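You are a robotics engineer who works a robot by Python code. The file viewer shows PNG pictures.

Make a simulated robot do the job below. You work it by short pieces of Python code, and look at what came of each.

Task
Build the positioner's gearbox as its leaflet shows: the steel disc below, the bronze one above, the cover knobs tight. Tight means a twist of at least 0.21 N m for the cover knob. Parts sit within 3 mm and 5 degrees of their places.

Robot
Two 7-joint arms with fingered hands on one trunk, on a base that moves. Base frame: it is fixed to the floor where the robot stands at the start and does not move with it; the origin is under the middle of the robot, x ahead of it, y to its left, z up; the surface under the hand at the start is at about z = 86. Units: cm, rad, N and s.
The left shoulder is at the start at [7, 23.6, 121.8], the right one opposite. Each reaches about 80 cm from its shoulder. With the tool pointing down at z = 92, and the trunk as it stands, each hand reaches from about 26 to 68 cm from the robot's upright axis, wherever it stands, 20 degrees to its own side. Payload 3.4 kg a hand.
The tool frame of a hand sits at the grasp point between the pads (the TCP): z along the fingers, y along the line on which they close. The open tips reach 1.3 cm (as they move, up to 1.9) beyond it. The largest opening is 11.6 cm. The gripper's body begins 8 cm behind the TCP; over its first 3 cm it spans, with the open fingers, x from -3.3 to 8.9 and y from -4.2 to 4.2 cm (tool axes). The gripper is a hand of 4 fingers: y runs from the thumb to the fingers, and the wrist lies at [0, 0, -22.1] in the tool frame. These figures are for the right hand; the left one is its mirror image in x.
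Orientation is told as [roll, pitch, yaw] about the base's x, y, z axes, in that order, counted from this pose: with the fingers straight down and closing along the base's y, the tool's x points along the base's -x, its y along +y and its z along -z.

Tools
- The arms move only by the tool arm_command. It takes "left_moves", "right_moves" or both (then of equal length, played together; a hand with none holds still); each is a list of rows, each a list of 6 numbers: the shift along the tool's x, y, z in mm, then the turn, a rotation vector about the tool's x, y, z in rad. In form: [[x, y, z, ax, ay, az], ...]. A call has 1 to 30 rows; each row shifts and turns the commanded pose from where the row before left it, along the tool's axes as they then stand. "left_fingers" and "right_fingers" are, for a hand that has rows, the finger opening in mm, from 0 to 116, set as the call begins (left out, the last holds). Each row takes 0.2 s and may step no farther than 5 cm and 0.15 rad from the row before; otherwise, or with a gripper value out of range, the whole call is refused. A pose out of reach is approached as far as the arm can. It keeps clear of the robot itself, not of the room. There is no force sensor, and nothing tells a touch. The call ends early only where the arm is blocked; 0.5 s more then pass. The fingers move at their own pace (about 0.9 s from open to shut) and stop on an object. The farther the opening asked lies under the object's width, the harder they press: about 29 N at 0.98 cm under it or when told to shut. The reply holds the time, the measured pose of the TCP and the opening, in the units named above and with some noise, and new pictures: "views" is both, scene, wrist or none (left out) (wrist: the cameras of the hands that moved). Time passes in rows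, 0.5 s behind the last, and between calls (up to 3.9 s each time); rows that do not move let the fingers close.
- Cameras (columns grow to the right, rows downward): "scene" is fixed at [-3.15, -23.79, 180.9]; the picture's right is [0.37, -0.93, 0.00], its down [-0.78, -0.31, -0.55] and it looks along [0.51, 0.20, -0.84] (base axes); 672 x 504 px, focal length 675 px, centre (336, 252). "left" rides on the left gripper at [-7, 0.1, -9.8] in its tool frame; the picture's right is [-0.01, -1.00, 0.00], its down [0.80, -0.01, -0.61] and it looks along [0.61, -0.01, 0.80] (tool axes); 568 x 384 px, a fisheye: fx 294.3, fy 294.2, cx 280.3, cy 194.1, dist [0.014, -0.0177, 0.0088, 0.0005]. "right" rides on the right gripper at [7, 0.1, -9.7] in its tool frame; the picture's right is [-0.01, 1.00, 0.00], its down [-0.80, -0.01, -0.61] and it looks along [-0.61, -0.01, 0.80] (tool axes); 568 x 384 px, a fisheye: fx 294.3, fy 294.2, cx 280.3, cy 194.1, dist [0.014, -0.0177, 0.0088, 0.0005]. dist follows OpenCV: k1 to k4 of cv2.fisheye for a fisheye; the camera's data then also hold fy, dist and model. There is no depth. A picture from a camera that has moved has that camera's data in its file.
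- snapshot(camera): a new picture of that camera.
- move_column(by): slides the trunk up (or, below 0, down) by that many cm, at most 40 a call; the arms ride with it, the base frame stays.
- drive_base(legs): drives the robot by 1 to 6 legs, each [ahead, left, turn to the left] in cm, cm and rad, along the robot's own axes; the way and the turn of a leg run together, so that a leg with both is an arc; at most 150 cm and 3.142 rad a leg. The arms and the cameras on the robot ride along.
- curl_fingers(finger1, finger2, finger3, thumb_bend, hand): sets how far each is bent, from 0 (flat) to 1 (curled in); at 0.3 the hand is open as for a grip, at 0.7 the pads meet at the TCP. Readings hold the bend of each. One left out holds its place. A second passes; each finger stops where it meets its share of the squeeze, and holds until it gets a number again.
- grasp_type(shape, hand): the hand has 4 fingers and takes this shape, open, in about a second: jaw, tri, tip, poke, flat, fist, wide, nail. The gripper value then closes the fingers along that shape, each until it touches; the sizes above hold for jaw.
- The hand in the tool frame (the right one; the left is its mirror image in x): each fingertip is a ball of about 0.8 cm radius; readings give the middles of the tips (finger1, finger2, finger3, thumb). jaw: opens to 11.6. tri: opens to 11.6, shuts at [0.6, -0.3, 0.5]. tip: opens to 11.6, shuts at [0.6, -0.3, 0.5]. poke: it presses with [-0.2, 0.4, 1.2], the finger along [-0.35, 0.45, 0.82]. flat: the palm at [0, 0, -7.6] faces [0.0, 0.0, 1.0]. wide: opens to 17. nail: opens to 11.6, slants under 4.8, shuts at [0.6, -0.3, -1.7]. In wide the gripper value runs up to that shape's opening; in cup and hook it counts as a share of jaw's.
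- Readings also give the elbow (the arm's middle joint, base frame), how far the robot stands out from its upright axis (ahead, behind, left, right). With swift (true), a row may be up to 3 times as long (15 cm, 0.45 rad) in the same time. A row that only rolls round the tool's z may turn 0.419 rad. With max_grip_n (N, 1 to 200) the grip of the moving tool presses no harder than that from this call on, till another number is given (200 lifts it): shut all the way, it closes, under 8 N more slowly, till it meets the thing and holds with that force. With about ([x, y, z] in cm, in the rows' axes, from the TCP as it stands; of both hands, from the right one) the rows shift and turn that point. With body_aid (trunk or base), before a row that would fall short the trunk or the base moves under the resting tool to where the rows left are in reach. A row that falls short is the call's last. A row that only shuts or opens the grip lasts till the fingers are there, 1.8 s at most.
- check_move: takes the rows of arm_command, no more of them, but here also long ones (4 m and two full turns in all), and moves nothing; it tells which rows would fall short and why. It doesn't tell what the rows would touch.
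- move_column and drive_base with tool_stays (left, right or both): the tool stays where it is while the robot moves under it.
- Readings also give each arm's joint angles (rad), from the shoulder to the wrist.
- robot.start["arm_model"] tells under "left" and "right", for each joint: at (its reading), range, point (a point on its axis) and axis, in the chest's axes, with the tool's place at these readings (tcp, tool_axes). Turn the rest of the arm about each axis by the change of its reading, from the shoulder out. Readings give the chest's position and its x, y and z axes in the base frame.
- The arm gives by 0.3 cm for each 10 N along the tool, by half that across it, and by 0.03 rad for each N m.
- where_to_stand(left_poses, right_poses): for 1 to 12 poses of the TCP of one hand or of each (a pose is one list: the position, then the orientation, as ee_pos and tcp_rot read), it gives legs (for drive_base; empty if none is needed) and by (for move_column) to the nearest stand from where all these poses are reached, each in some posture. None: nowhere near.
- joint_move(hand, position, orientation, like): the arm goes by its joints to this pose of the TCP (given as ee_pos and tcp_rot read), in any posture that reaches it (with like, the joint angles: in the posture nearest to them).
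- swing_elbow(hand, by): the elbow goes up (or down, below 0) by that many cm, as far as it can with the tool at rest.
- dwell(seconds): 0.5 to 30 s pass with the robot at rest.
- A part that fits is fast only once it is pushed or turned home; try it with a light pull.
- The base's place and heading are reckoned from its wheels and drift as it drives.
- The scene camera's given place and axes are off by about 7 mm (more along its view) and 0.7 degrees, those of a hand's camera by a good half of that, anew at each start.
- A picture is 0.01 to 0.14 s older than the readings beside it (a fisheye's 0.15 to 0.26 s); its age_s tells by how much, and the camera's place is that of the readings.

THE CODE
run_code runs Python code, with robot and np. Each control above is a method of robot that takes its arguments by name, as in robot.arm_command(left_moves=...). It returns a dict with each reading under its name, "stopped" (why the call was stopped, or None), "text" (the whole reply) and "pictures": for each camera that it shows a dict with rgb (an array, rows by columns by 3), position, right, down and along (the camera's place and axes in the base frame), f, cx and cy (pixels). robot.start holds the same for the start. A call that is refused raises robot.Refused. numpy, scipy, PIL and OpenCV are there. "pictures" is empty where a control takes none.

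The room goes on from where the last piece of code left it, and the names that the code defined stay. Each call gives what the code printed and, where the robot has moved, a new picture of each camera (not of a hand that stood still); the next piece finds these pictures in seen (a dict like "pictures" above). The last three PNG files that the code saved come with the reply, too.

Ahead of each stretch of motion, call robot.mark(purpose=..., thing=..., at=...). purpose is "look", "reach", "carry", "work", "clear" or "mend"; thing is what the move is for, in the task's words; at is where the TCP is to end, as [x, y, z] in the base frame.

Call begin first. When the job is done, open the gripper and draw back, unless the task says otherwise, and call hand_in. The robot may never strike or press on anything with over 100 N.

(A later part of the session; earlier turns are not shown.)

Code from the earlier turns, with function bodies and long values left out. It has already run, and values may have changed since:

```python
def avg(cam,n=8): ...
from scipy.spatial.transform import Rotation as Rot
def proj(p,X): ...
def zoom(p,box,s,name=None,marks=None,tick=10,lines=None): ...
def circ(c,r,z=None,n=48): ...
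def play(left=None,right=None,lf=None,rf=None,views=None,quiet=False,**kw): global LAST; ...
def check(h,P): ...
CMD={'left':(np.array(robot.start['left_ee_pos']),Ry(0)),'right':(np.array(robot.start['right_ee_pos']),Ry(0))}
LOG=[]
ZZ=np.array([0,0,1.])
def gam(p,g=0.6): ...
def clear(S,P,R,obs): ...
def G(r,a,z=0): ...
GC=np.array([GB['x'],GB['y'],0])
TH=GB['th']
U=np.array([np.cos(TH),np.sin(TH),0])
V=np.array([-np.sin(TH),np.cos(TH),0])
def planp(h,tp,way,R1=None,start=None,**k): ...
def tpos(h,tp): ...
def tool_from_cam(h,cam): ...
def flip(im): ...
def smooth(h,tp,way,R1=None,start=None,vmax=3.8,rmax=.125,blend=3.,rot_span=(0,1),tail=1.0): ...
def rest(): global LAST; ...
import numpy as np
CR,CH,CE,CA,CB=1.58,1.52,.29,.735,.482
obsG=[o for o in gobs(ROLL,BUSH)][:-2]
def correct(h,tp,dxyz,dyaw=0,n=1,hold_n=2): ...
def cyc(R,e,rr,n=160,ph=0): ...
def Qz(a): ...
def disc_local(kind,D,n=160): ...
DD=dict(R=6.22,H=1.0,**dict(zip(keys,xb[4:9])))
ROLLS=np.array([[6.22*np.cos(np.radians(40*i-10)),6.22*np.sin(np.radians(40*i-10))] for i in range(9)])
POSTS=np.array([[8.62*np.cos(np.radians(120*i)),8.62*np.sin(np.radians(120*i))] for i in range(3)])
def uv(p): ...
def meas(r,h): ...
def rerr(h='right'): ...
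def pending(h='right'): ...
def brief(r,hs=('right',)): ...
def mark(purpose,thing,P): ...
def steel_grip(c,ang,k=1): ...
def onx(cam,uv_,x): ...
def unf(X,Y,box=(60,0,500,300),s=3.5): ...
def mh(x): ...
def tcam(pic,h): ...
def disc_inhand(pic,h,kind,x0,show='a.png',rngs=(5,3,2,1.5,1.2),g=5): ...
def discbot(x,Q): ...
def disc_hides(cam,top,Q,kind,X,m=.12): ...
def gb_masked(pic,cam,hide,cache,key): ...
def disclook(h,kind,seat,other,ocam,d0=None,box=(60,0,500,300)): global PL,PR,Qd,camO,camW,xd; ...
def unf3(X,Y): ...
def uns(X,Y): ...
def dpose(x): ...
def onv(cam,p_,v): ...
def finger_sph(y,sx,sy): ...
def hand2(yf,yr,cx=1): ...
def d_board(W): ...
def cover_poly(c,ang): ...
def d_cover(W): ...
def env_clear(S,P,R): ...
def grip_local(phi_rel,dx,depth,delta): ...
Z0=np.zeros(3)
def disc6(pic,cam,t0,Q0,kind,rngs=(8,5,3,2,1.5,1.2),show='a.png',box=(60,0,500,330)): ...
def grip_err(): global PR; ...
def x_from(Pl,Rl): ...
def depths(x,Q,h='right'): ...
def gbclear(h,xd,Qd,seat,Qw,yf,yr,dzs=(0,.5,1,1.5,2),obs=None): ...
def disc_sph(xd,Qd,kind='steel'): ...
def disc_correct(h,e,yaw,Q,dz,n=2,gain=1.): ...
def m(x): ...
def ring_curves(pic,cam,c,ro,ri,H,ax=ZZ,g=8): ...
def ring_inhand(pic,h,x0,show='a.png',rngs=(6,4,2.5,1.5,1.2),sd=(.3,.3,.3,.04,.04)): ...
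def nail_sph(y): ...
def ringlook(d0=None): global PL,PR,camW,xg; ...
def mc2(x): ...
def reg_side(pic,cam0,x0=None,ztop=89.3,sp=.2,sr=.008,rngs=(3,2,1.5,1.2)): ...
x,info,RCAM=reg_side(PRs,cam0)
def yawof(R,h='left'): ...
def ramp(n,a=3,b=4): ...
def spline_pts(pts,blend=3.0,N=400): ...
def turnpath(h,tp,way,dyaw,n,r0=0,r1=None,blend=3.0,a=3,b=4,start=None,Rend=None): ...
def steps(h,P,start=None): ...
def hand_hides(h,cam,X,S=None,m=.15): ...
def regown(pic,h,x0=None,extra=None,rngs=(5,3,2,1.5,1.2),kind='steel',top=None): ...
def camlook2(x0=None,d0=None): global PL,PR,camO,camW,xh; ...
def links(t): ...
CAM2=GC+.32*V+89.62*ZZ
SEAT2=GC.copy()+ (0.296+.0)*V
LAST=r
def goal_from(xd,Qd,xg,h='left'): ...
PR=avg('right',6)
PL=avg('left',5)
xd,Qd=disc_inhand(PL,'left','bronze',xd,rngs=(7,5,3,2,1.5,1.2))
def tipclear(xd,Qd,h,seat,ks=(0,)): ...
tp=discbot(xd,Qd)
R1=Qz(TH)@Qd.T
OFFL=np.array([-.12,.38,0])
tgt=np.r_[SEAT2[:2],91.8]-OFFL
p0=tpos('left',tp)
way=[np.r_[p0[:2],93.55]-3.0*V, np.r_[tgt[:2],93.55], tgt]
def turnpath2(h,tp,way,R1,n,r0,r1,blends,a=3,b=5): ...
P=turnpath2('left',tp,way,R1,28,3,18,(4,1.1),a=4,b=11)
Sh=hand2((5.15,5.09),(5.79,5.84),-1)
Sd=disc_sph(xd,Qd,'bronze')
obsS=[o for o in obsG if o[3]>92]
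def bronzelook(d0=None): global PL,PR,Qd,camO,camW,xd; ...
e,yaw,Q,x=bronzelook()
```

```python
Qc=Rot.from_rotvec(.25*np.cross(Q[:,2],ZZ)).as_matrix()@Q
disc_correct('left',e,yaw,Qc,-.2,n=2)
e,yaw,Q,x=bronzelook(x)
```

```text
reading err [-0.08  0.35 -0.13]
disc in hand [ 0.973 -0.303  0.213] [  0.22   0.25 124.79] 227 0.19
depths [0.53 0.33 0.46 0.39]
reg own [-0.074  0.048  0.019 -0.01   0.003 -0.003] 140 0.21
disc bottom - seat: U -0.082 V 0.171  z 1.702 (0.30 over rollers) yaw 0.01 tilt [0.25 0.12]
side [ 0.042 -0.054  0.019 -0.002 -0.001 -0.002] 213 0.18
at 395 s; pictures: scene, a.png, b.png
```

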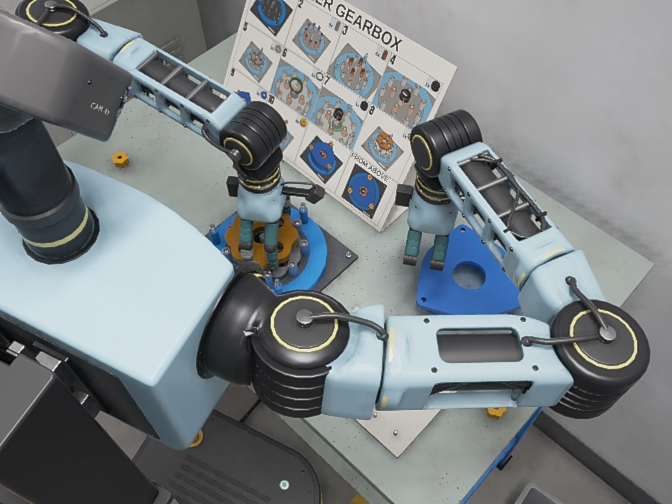

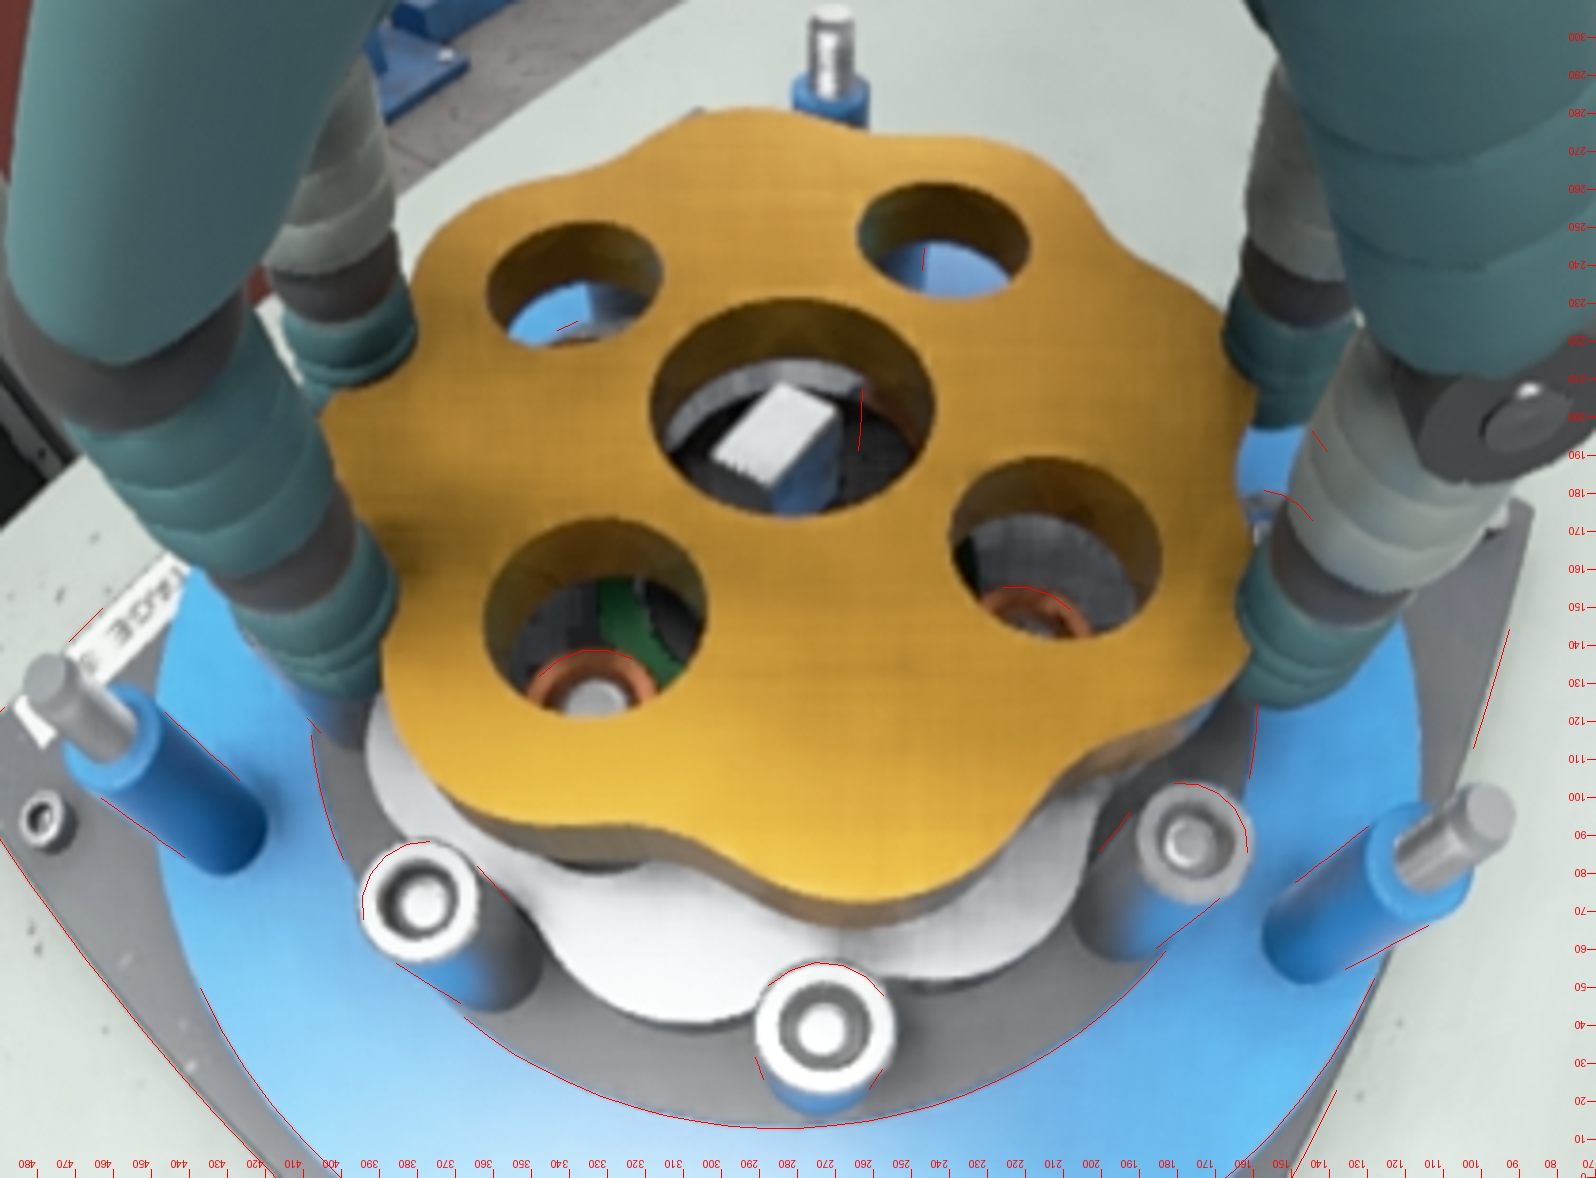

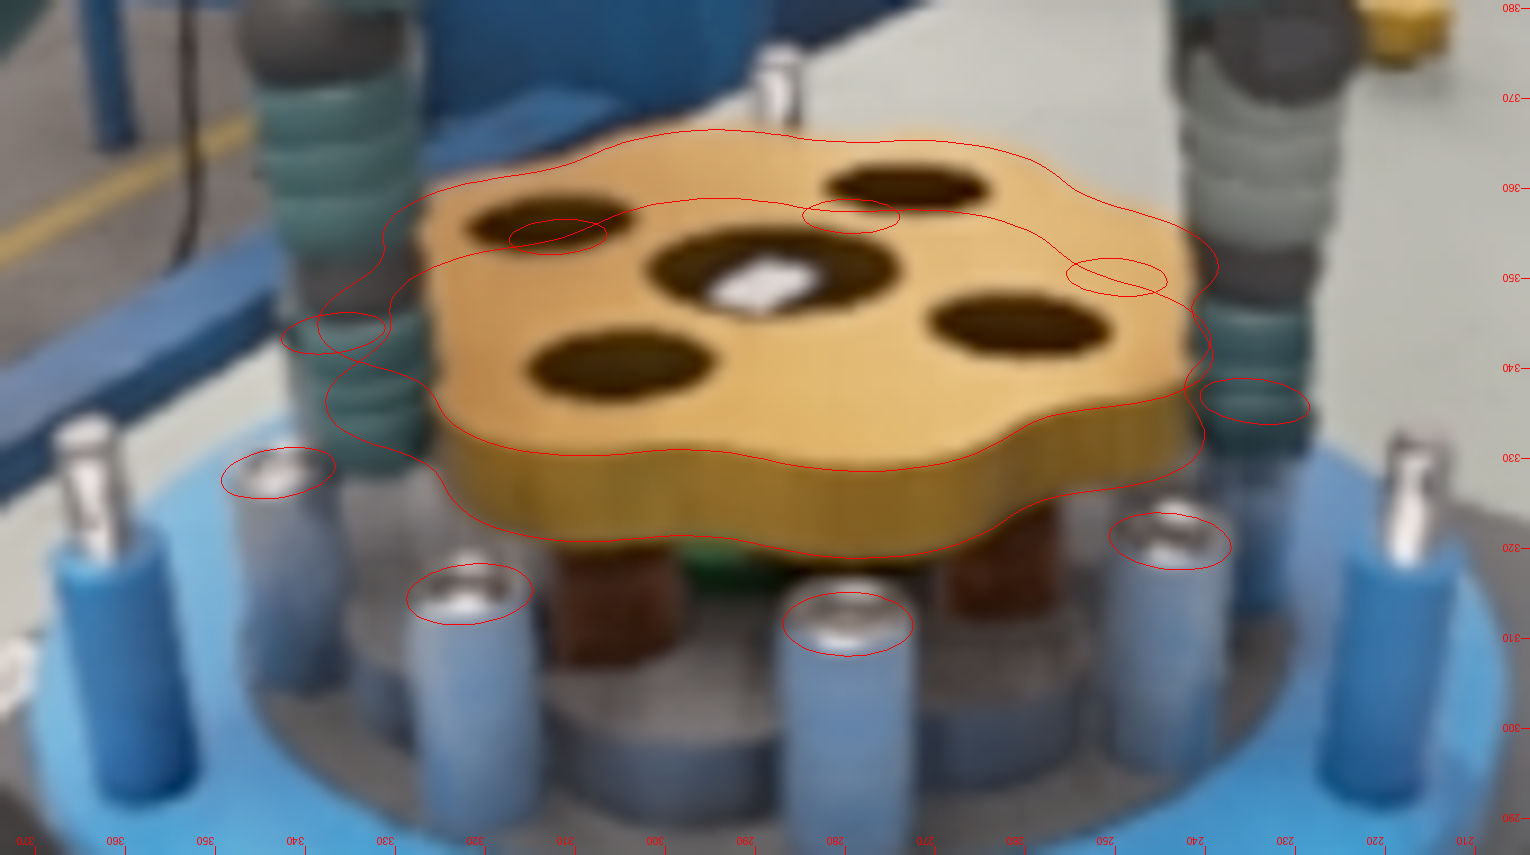

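```python
correct('left',discbot(xd,Qd),np.r_[-.85*e[:2],-.03],0,n=1,hold_n=2)
e,yaw,Q,x=bronzelook(x)
```

```text
reading err [-0.04  0.27 -0.08] [-0.04  0.27  0.  ]
disc in hand [ 0.973 -0.305  0.216] [  0.21   0.33 124.74] 229 0.2
depths [0.53 0.33 0.46 0.38]
reg own [-0.101  0.109 -0.106 -0.015  0.004 -0.004] 125 0.22
disc bottom - seat: U 0.008 V 0.007  z 1.589 (0.19 over rollers) yaw -0.03 tilt [0.18 0.38]
side [ 0.038 -0.054  0.    -0.004 -0.     0.002] 202 0.17
at 397 s; pictures: scene, a.png, b.png
```

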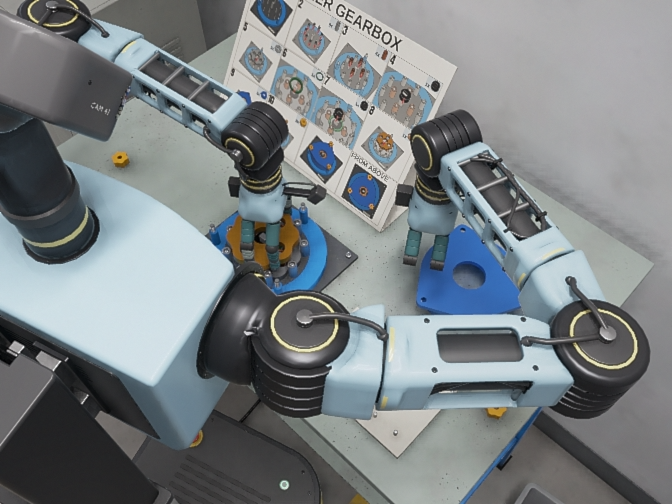

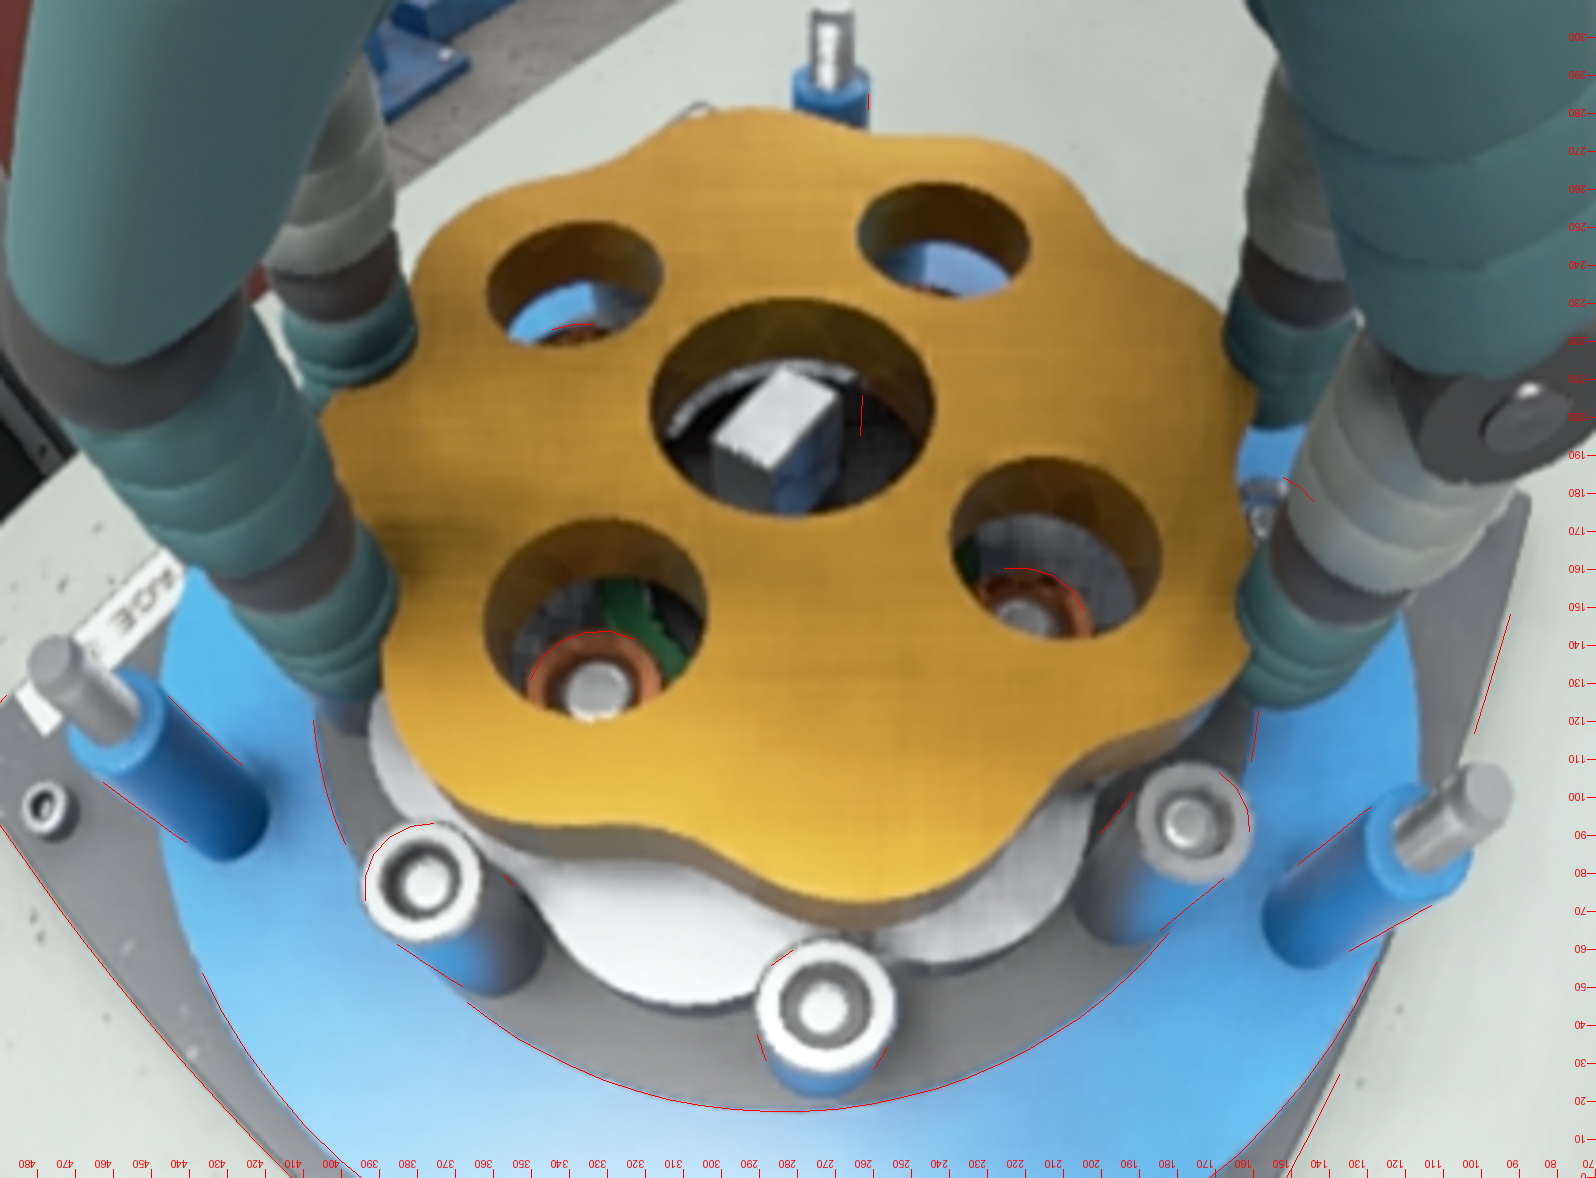

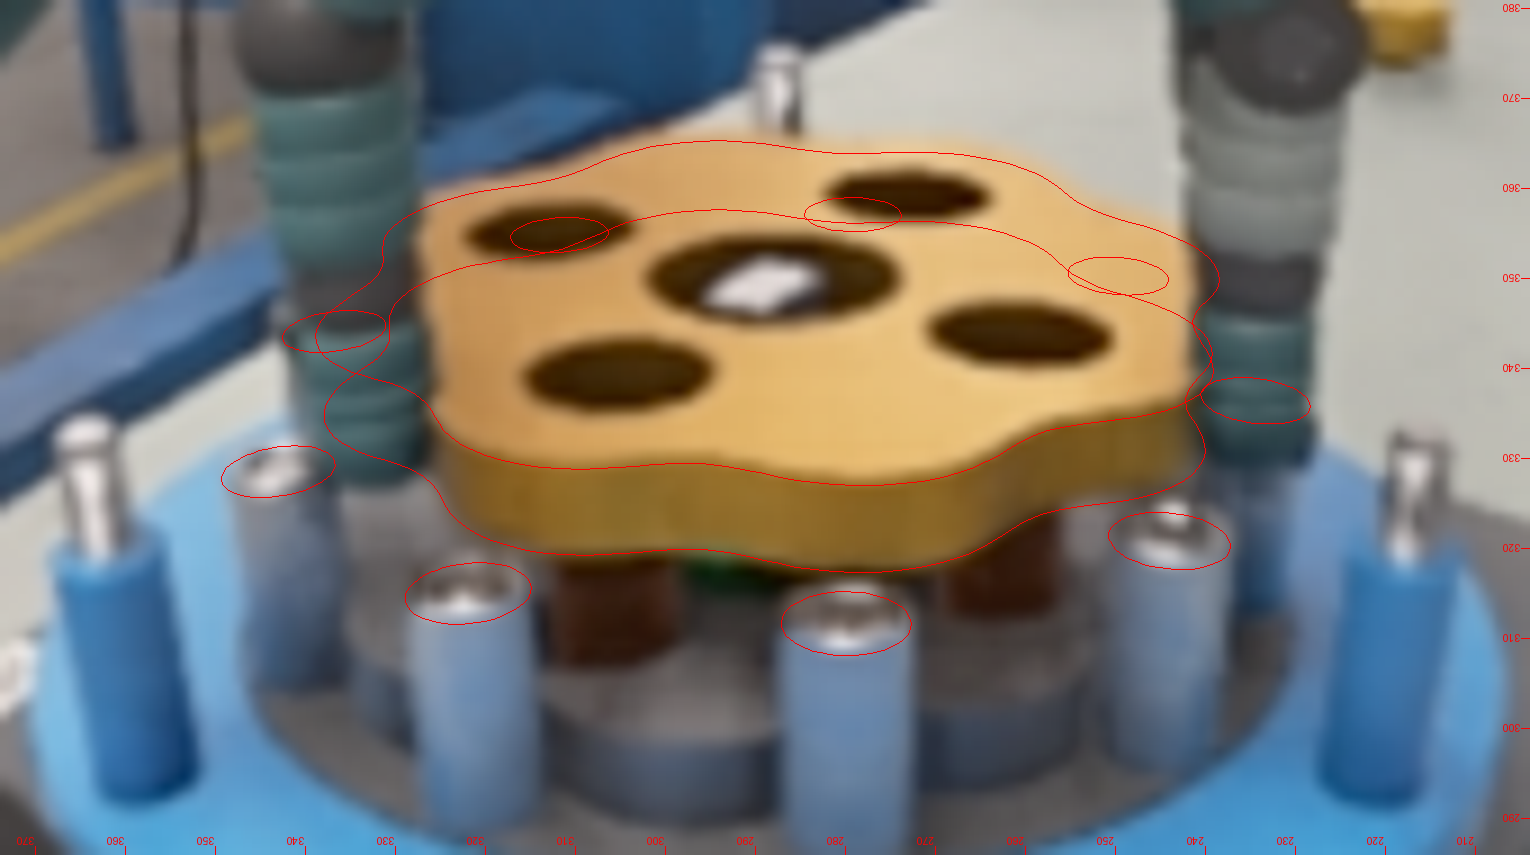

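```python
correct('left',discbot(xd,Qd),np.r_[0,0,-.75],0,n=4,hold_n=1); brief(LAST,('left',))
e,yaw,Q,x=bronzelook()
```

```text
reading err [-0.01  0.18 -0.21] [0. 0. 0.]
left t=398.6 pos [50.2   8.81 91.89] err [-0.01  0.18 -0.21] [-0.22  0.05 -0.02] w 10.42 stopped None
   tips [[-1.82, 5.15, 0.78], [1.94, 5.79, 0.56], [1.89, -5.84, 0.65], [-1.92, -5.09, 0.6]] q [1.457, 0.258, -1.717, 1.908, -1.726, 1.424, -1.169]
disc in hand [ 0.975 -0.302  0.217] [  0.25   0.23 124.73] 219 0.21
depths [0.53 0.32 0.46 0.39]
reg own [-0.114  0.093  0.137 -0.003  0.003 -0.   ] 142 0.27
disc bottom - seat: U 0.055 V -0.072  z 0.963 (-0.44 over rollers) yaw 0.15 tilt [ 0.51 -0.1 ]
side [ 0.044 -0.042 -0.021 -0.006 -0.001 -0.001] 207 0.19
at 399 s; pictures: scene, left, a.png, b.png
```

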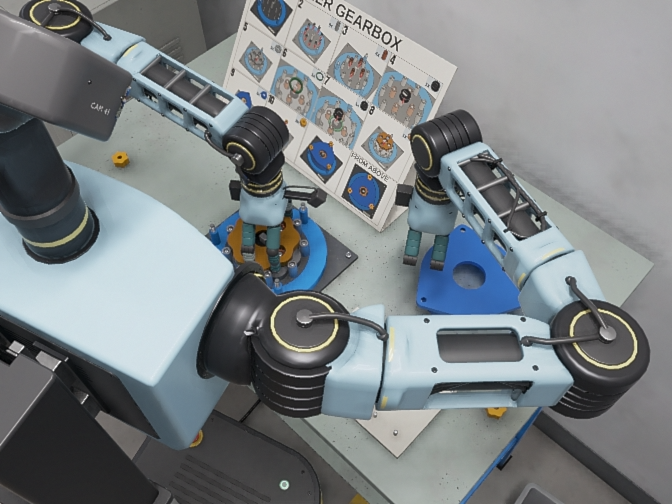

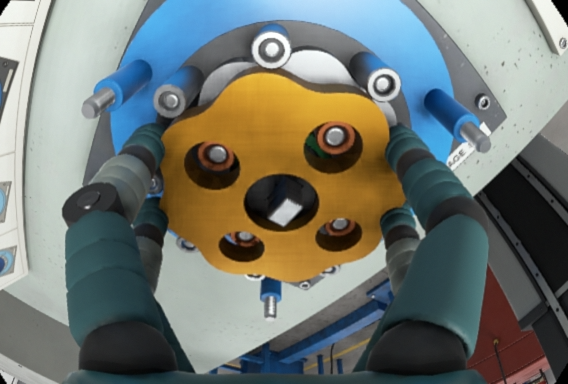

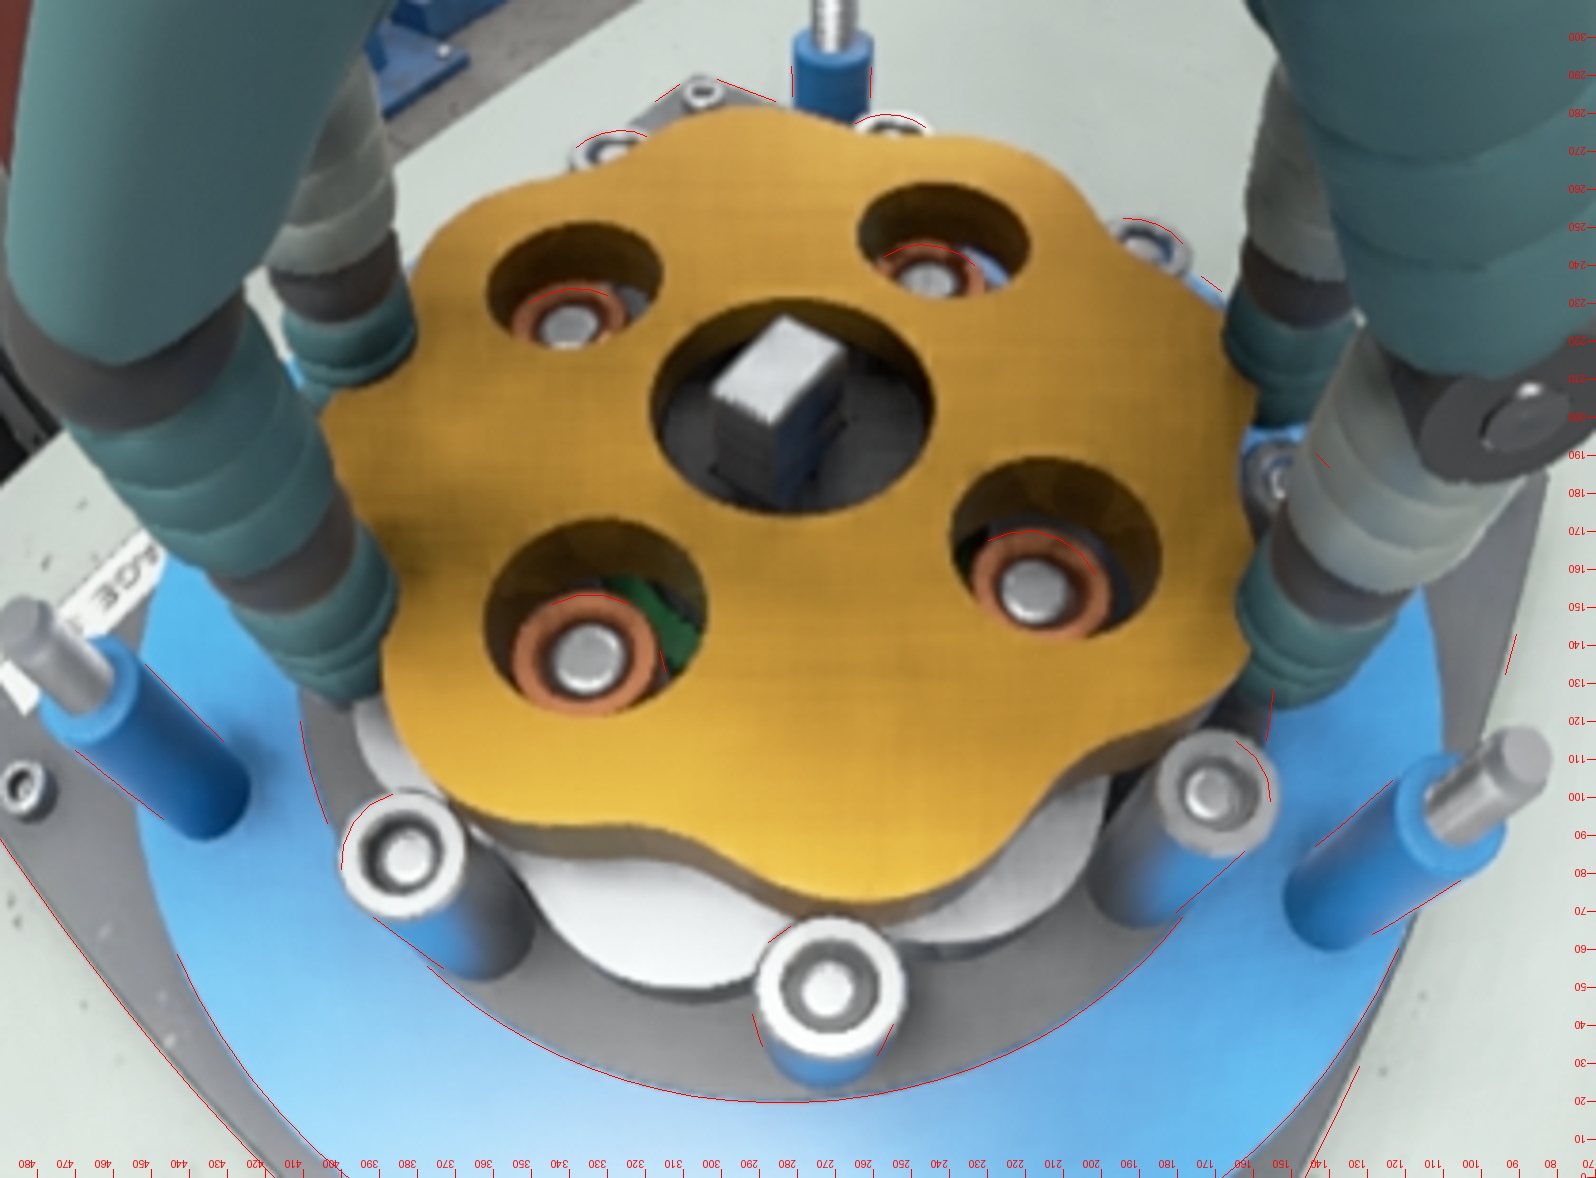

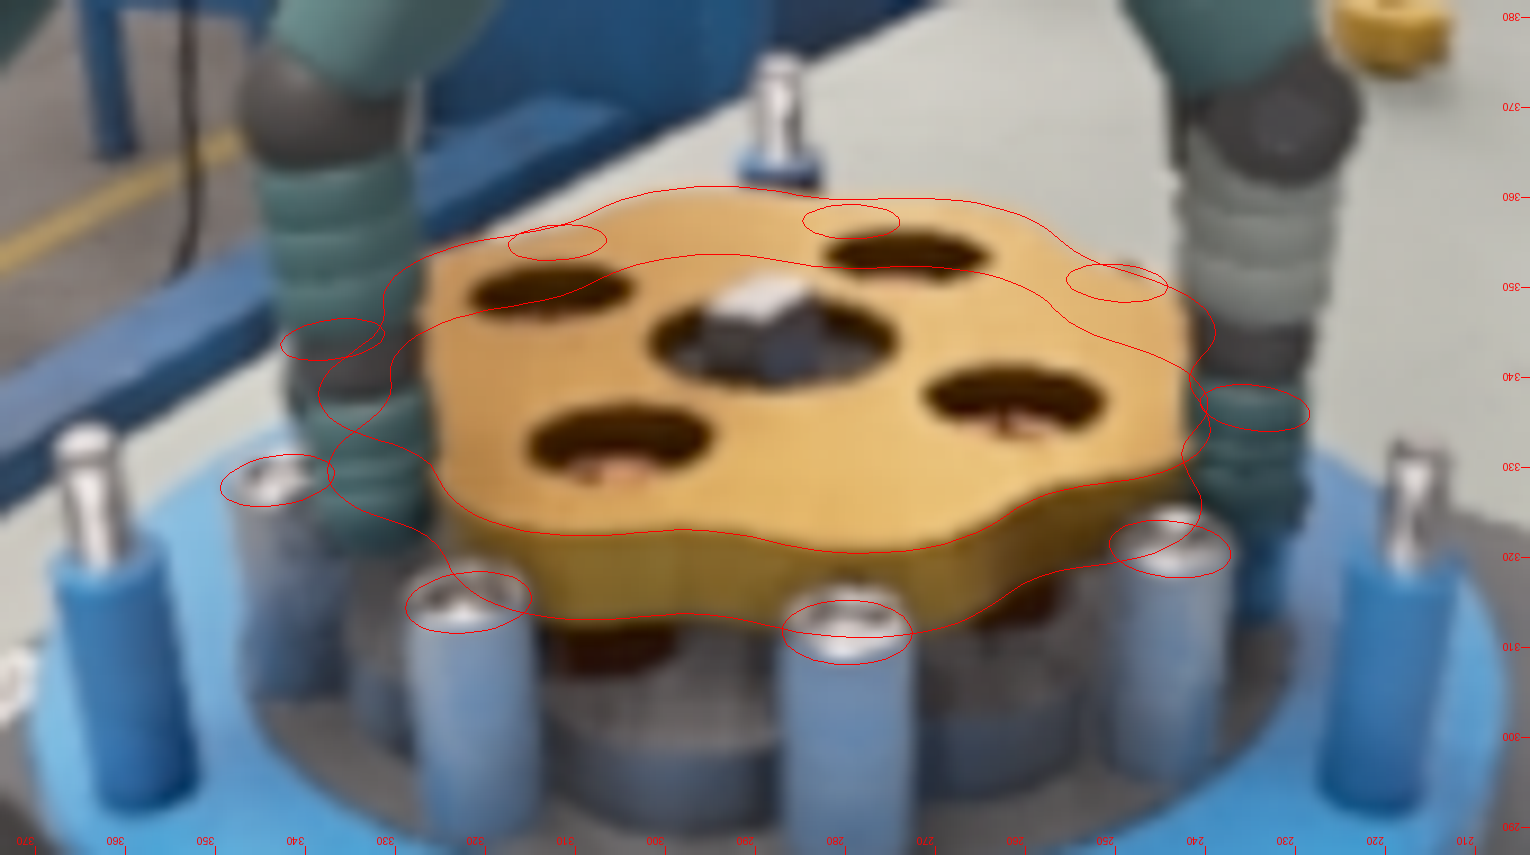

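```python
print(LAST['left_bend'],LAST['left_fingertips'])
B=np.array([[b,abs(t[1]),t[2]] for r in LOG for h in('left','right') if r[h+'_shape'] in('wide','jaw') for b,t in zip(r[h+'_bend'],r[h+'_fingertips'])])
for b in np.unique(B[:,0]):
    m_=B[B[:,0]==b]
    if .22<b<.45: print(b,len(m_),np.unique(m_[:,1].round(2)))
pp,nn=cyc(DD['R'],DD['e'],DD['rr'],1440,np.pi/8); pp=pp+[0,.296]
T=np.array(LAST['left_fingertips']); hc=((-xd[:3])@Qd)[:2]+[0,.296]; ex=Qd[0,:2]; ey=Qd[1,:2]; print(hc,ex,ey)
def tipgaps(dx,dy,da,ys):
    Rr=Qz(da)[:2,:2]; W=hc+dx*ex+dy*ey+(np.outer([-1.9,1.9,1.9,-1.9],Rr@ex)+np.outer(np.array(ys)*[1,1,-1,-1],Rr@ey))
    return np.array([np.linalg.norm(W[:,None]-ROLLS[None],axis=2).min(1)-1.5,np.linalg.norm(W[:,None]-POSTS[None],axis=2).min(1)-1.5,np.linalg.norm(W[:,None]-pp[None],axis=2).min(1)-.8])
import itertools
best=[]
for dx,dy,da,y in itertools.product(np.arange(-.6,.11,.1),np.arange(-.4,.31,.1),np.radians(np.arange(-1,7,1.)),(6.4,6.5,6.6,6.7)):
    g=tipgaps(dx,dy,da,[y]*4); best.append((g.min(),dx,dy,np.degrees(da),y))
best.sort(reverse=True); print(np.round(best[:8],2))
print(tipgaps(0,0,0,[5.85,6.5,6.5,5.4]).round(2)); print(tipgaps(-.35,0,0,[5.85,6.6,6.5,5.45]).round(2))
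```

```text
[0.4, 0.35, 0.36, 0.36] [[-1.82, 5.15, 0.78], [1.94, 5.79, 0.56], [1.89, -5.84, 0.65], [-1.92, -5.09, 0.6]]
0.24 6 [7.11 7.18 7.2  7.23 7.24]
0.25 3 [7.07 7.1 ]
0.28 1 [6.6]
0.3 668 [6.54 6.59 6.6  6.61 6.62 6.66 7.48]
0.31 7 [6.48 6.51 7.22 7.24 7.49]
0.33 11 [6.09 6.11 6.17 6.26]
0.34 7 [6.02 6.16]
0.35 6 [5.79]
0.36 12 [5.09 5.84]
0.4 13 [5.11 5.15 5.28]
0.41 3 [4.85 4.86]
0.42 1 [4.85]
0.43 7 [4.77 4.79 4.81 4.82]
[ 0.80222018 -0.33316388] [-0.56971204  0.82183434] [0.82182336 0.56972587]
[[ 0.22 -0.1  -0.1   6.    6.7 ]
 [ 0.21 -0.2  -0.1   6.    6.7 ]
 [ 0.2  -0.3  -0.1   6.    6.7 ]
 [ 0.2  -0.4  -0.1   6.    6.7 ]
 [ 0.2  -0.1  -0.1   6.    6.6 ]
 [ 0.2  -0.1  -0.    6.    6.7 ]
 [ 0.19 -0.   -0.1   6.    6.7 ]
 [ 0.18 -0.2  -0.1   5.    6.6 ]]
[[ 0.62  0.35 -0.02 -0.04]
 [ 0.91  4.58  3.66  1.55]
 [ 0.37  0.33  0.2  -0.17]]
[[0.86 0.09 0.32 0.19]
 [0.58 4.23 3.33 1.4 ]
 [0.47 0.42 0.03 0.12]]
at 399 s; pictures: none, as the robot has not moved
```

```python
tp=discbot(xd,Qd); P=planp('left',tp,[tpos('left',tp)+np.array([0,0,-1.08])-.03*U+.04*V],None,n=4); r=play(left=P+[P[-1]],quiet=True); rest(); brief(LAST,('left',))
PL=avg('left',4); xd,Qd=disc_inhand(PL,'left','bronze',xd,show=None); PR=avg('right',6)
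top=SEAT2+1.1*ZZ; c=proj(RCAM,GC+91*ZZ).astype(int); L=disc_local('bronze',DD)[0][0]; L=np.r_[L,L[:1]]
sidebox=(c[0]-85,max(0,c[1]-50),c[0]+85,min(384,c[1]+45))
flip(zoom(dict(PR,rgb=gam(PR,.8)),sidebox,9,lines=[proj(camO,top+L@Qz(TH).T)]+[proj(camO,circ(G(6.22,40*i-10,91.15),.7)) for i in range(9)])).save('b.png')
```

```text
left t=400.8 pos [50.07  8.94 91.25] err [-0.13  0.26  0.23] [-0.29 -0.15  0.09] w 10.42 stopped None
   tips [[-1.82, 5.15, 0.78], [1.94, 5.79, 0.56], [1.89, -5.84, 0.65], [-1.92, -5.09, 0.6]] q [1.447, 0.257, -1.731, 1.895, -1.74, 1.408, -1.175]
disc in hand [ 0.981 -0.314  0.19 ] [  0.2    0.13 124.77] 228 0.2
at 401 s; pictures: scene, left, b.png
```

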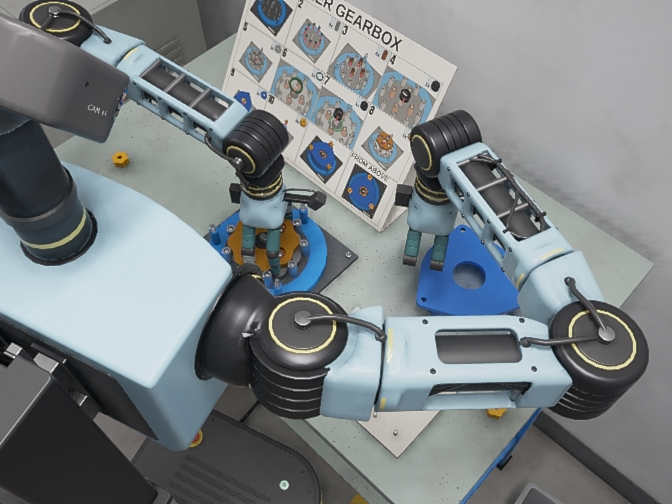

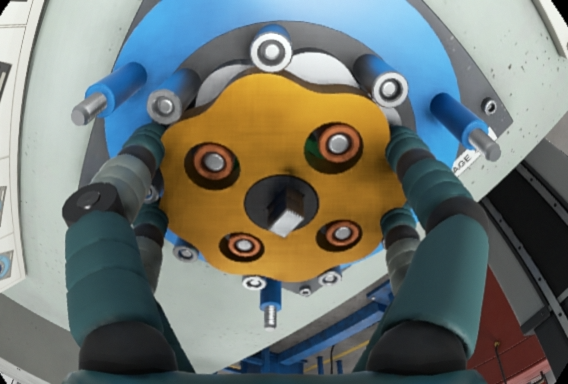

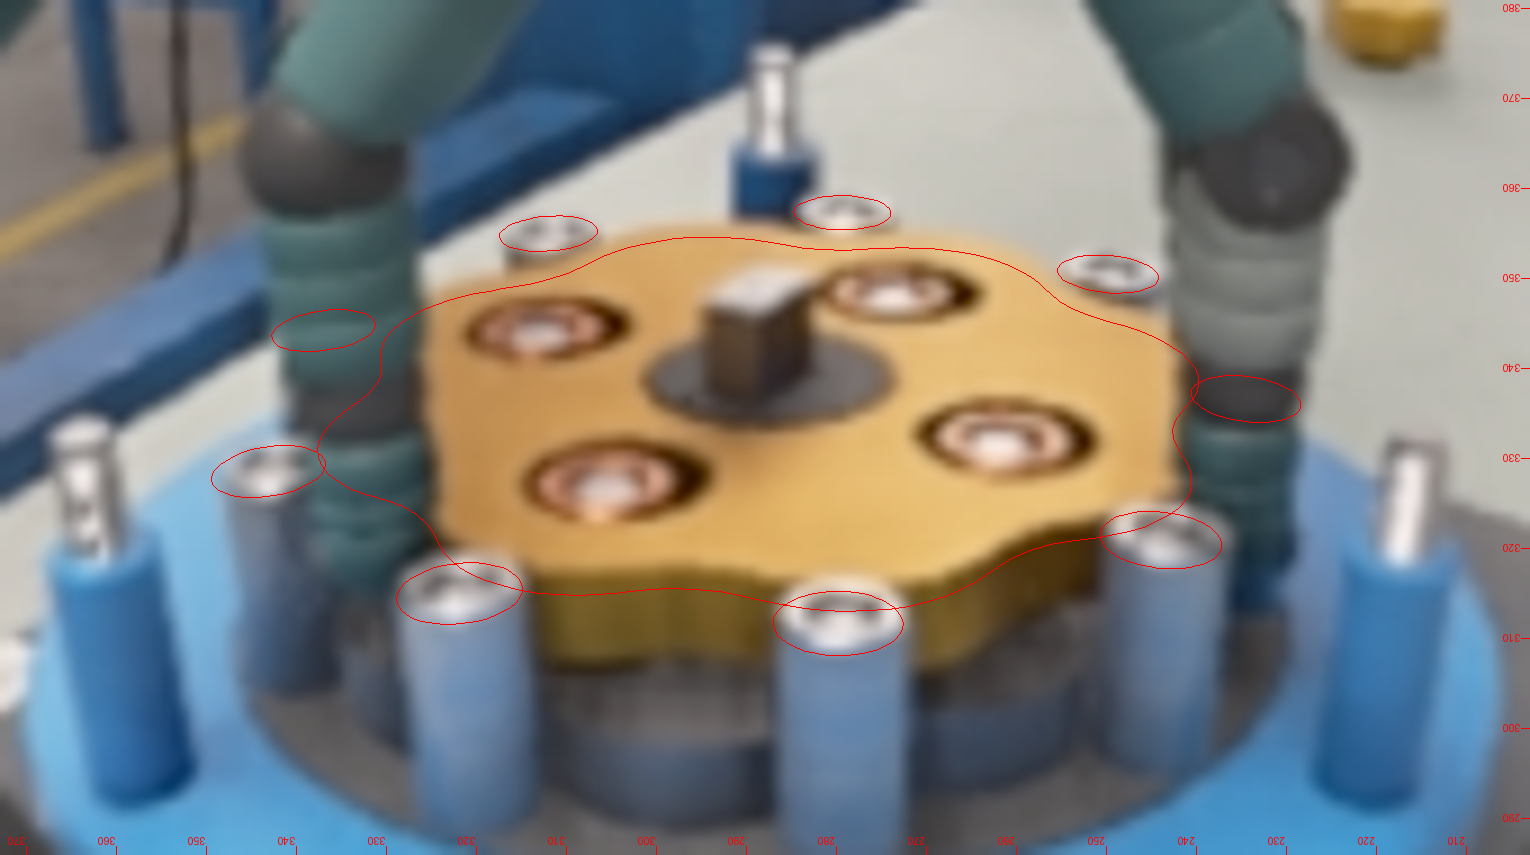

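```python
e,yaw,Q,x=bronzelook()
flip(zoom(dict(PL,rgb=gam(PL,.6)),(185,110,385,275),8,lines=[proj(camW,circ(CAM2+CH*ZZ,CR))])).save('c.png')
```

```text
disc in hand [ 0.98  -0.314  0.19 ] [  0.21   0.12 124.77] 228 0.2
depths [0.56 0.35 0.48 0.42]
reg own [-0.003  0.013  0.021 -0.007  0.007 -0.002] 174 0.29
disc bottom - seat: U 0.010 V -0.042  z 0.230 (-1.17 over rollers) yaw 0.13 tilt [0.34 0.23]
side [-0.026  0.016 -0.044 -0.003 -0.001 -0.002] 225 0.2
at 401 s; pictures: a.png, b.png, c.png
```

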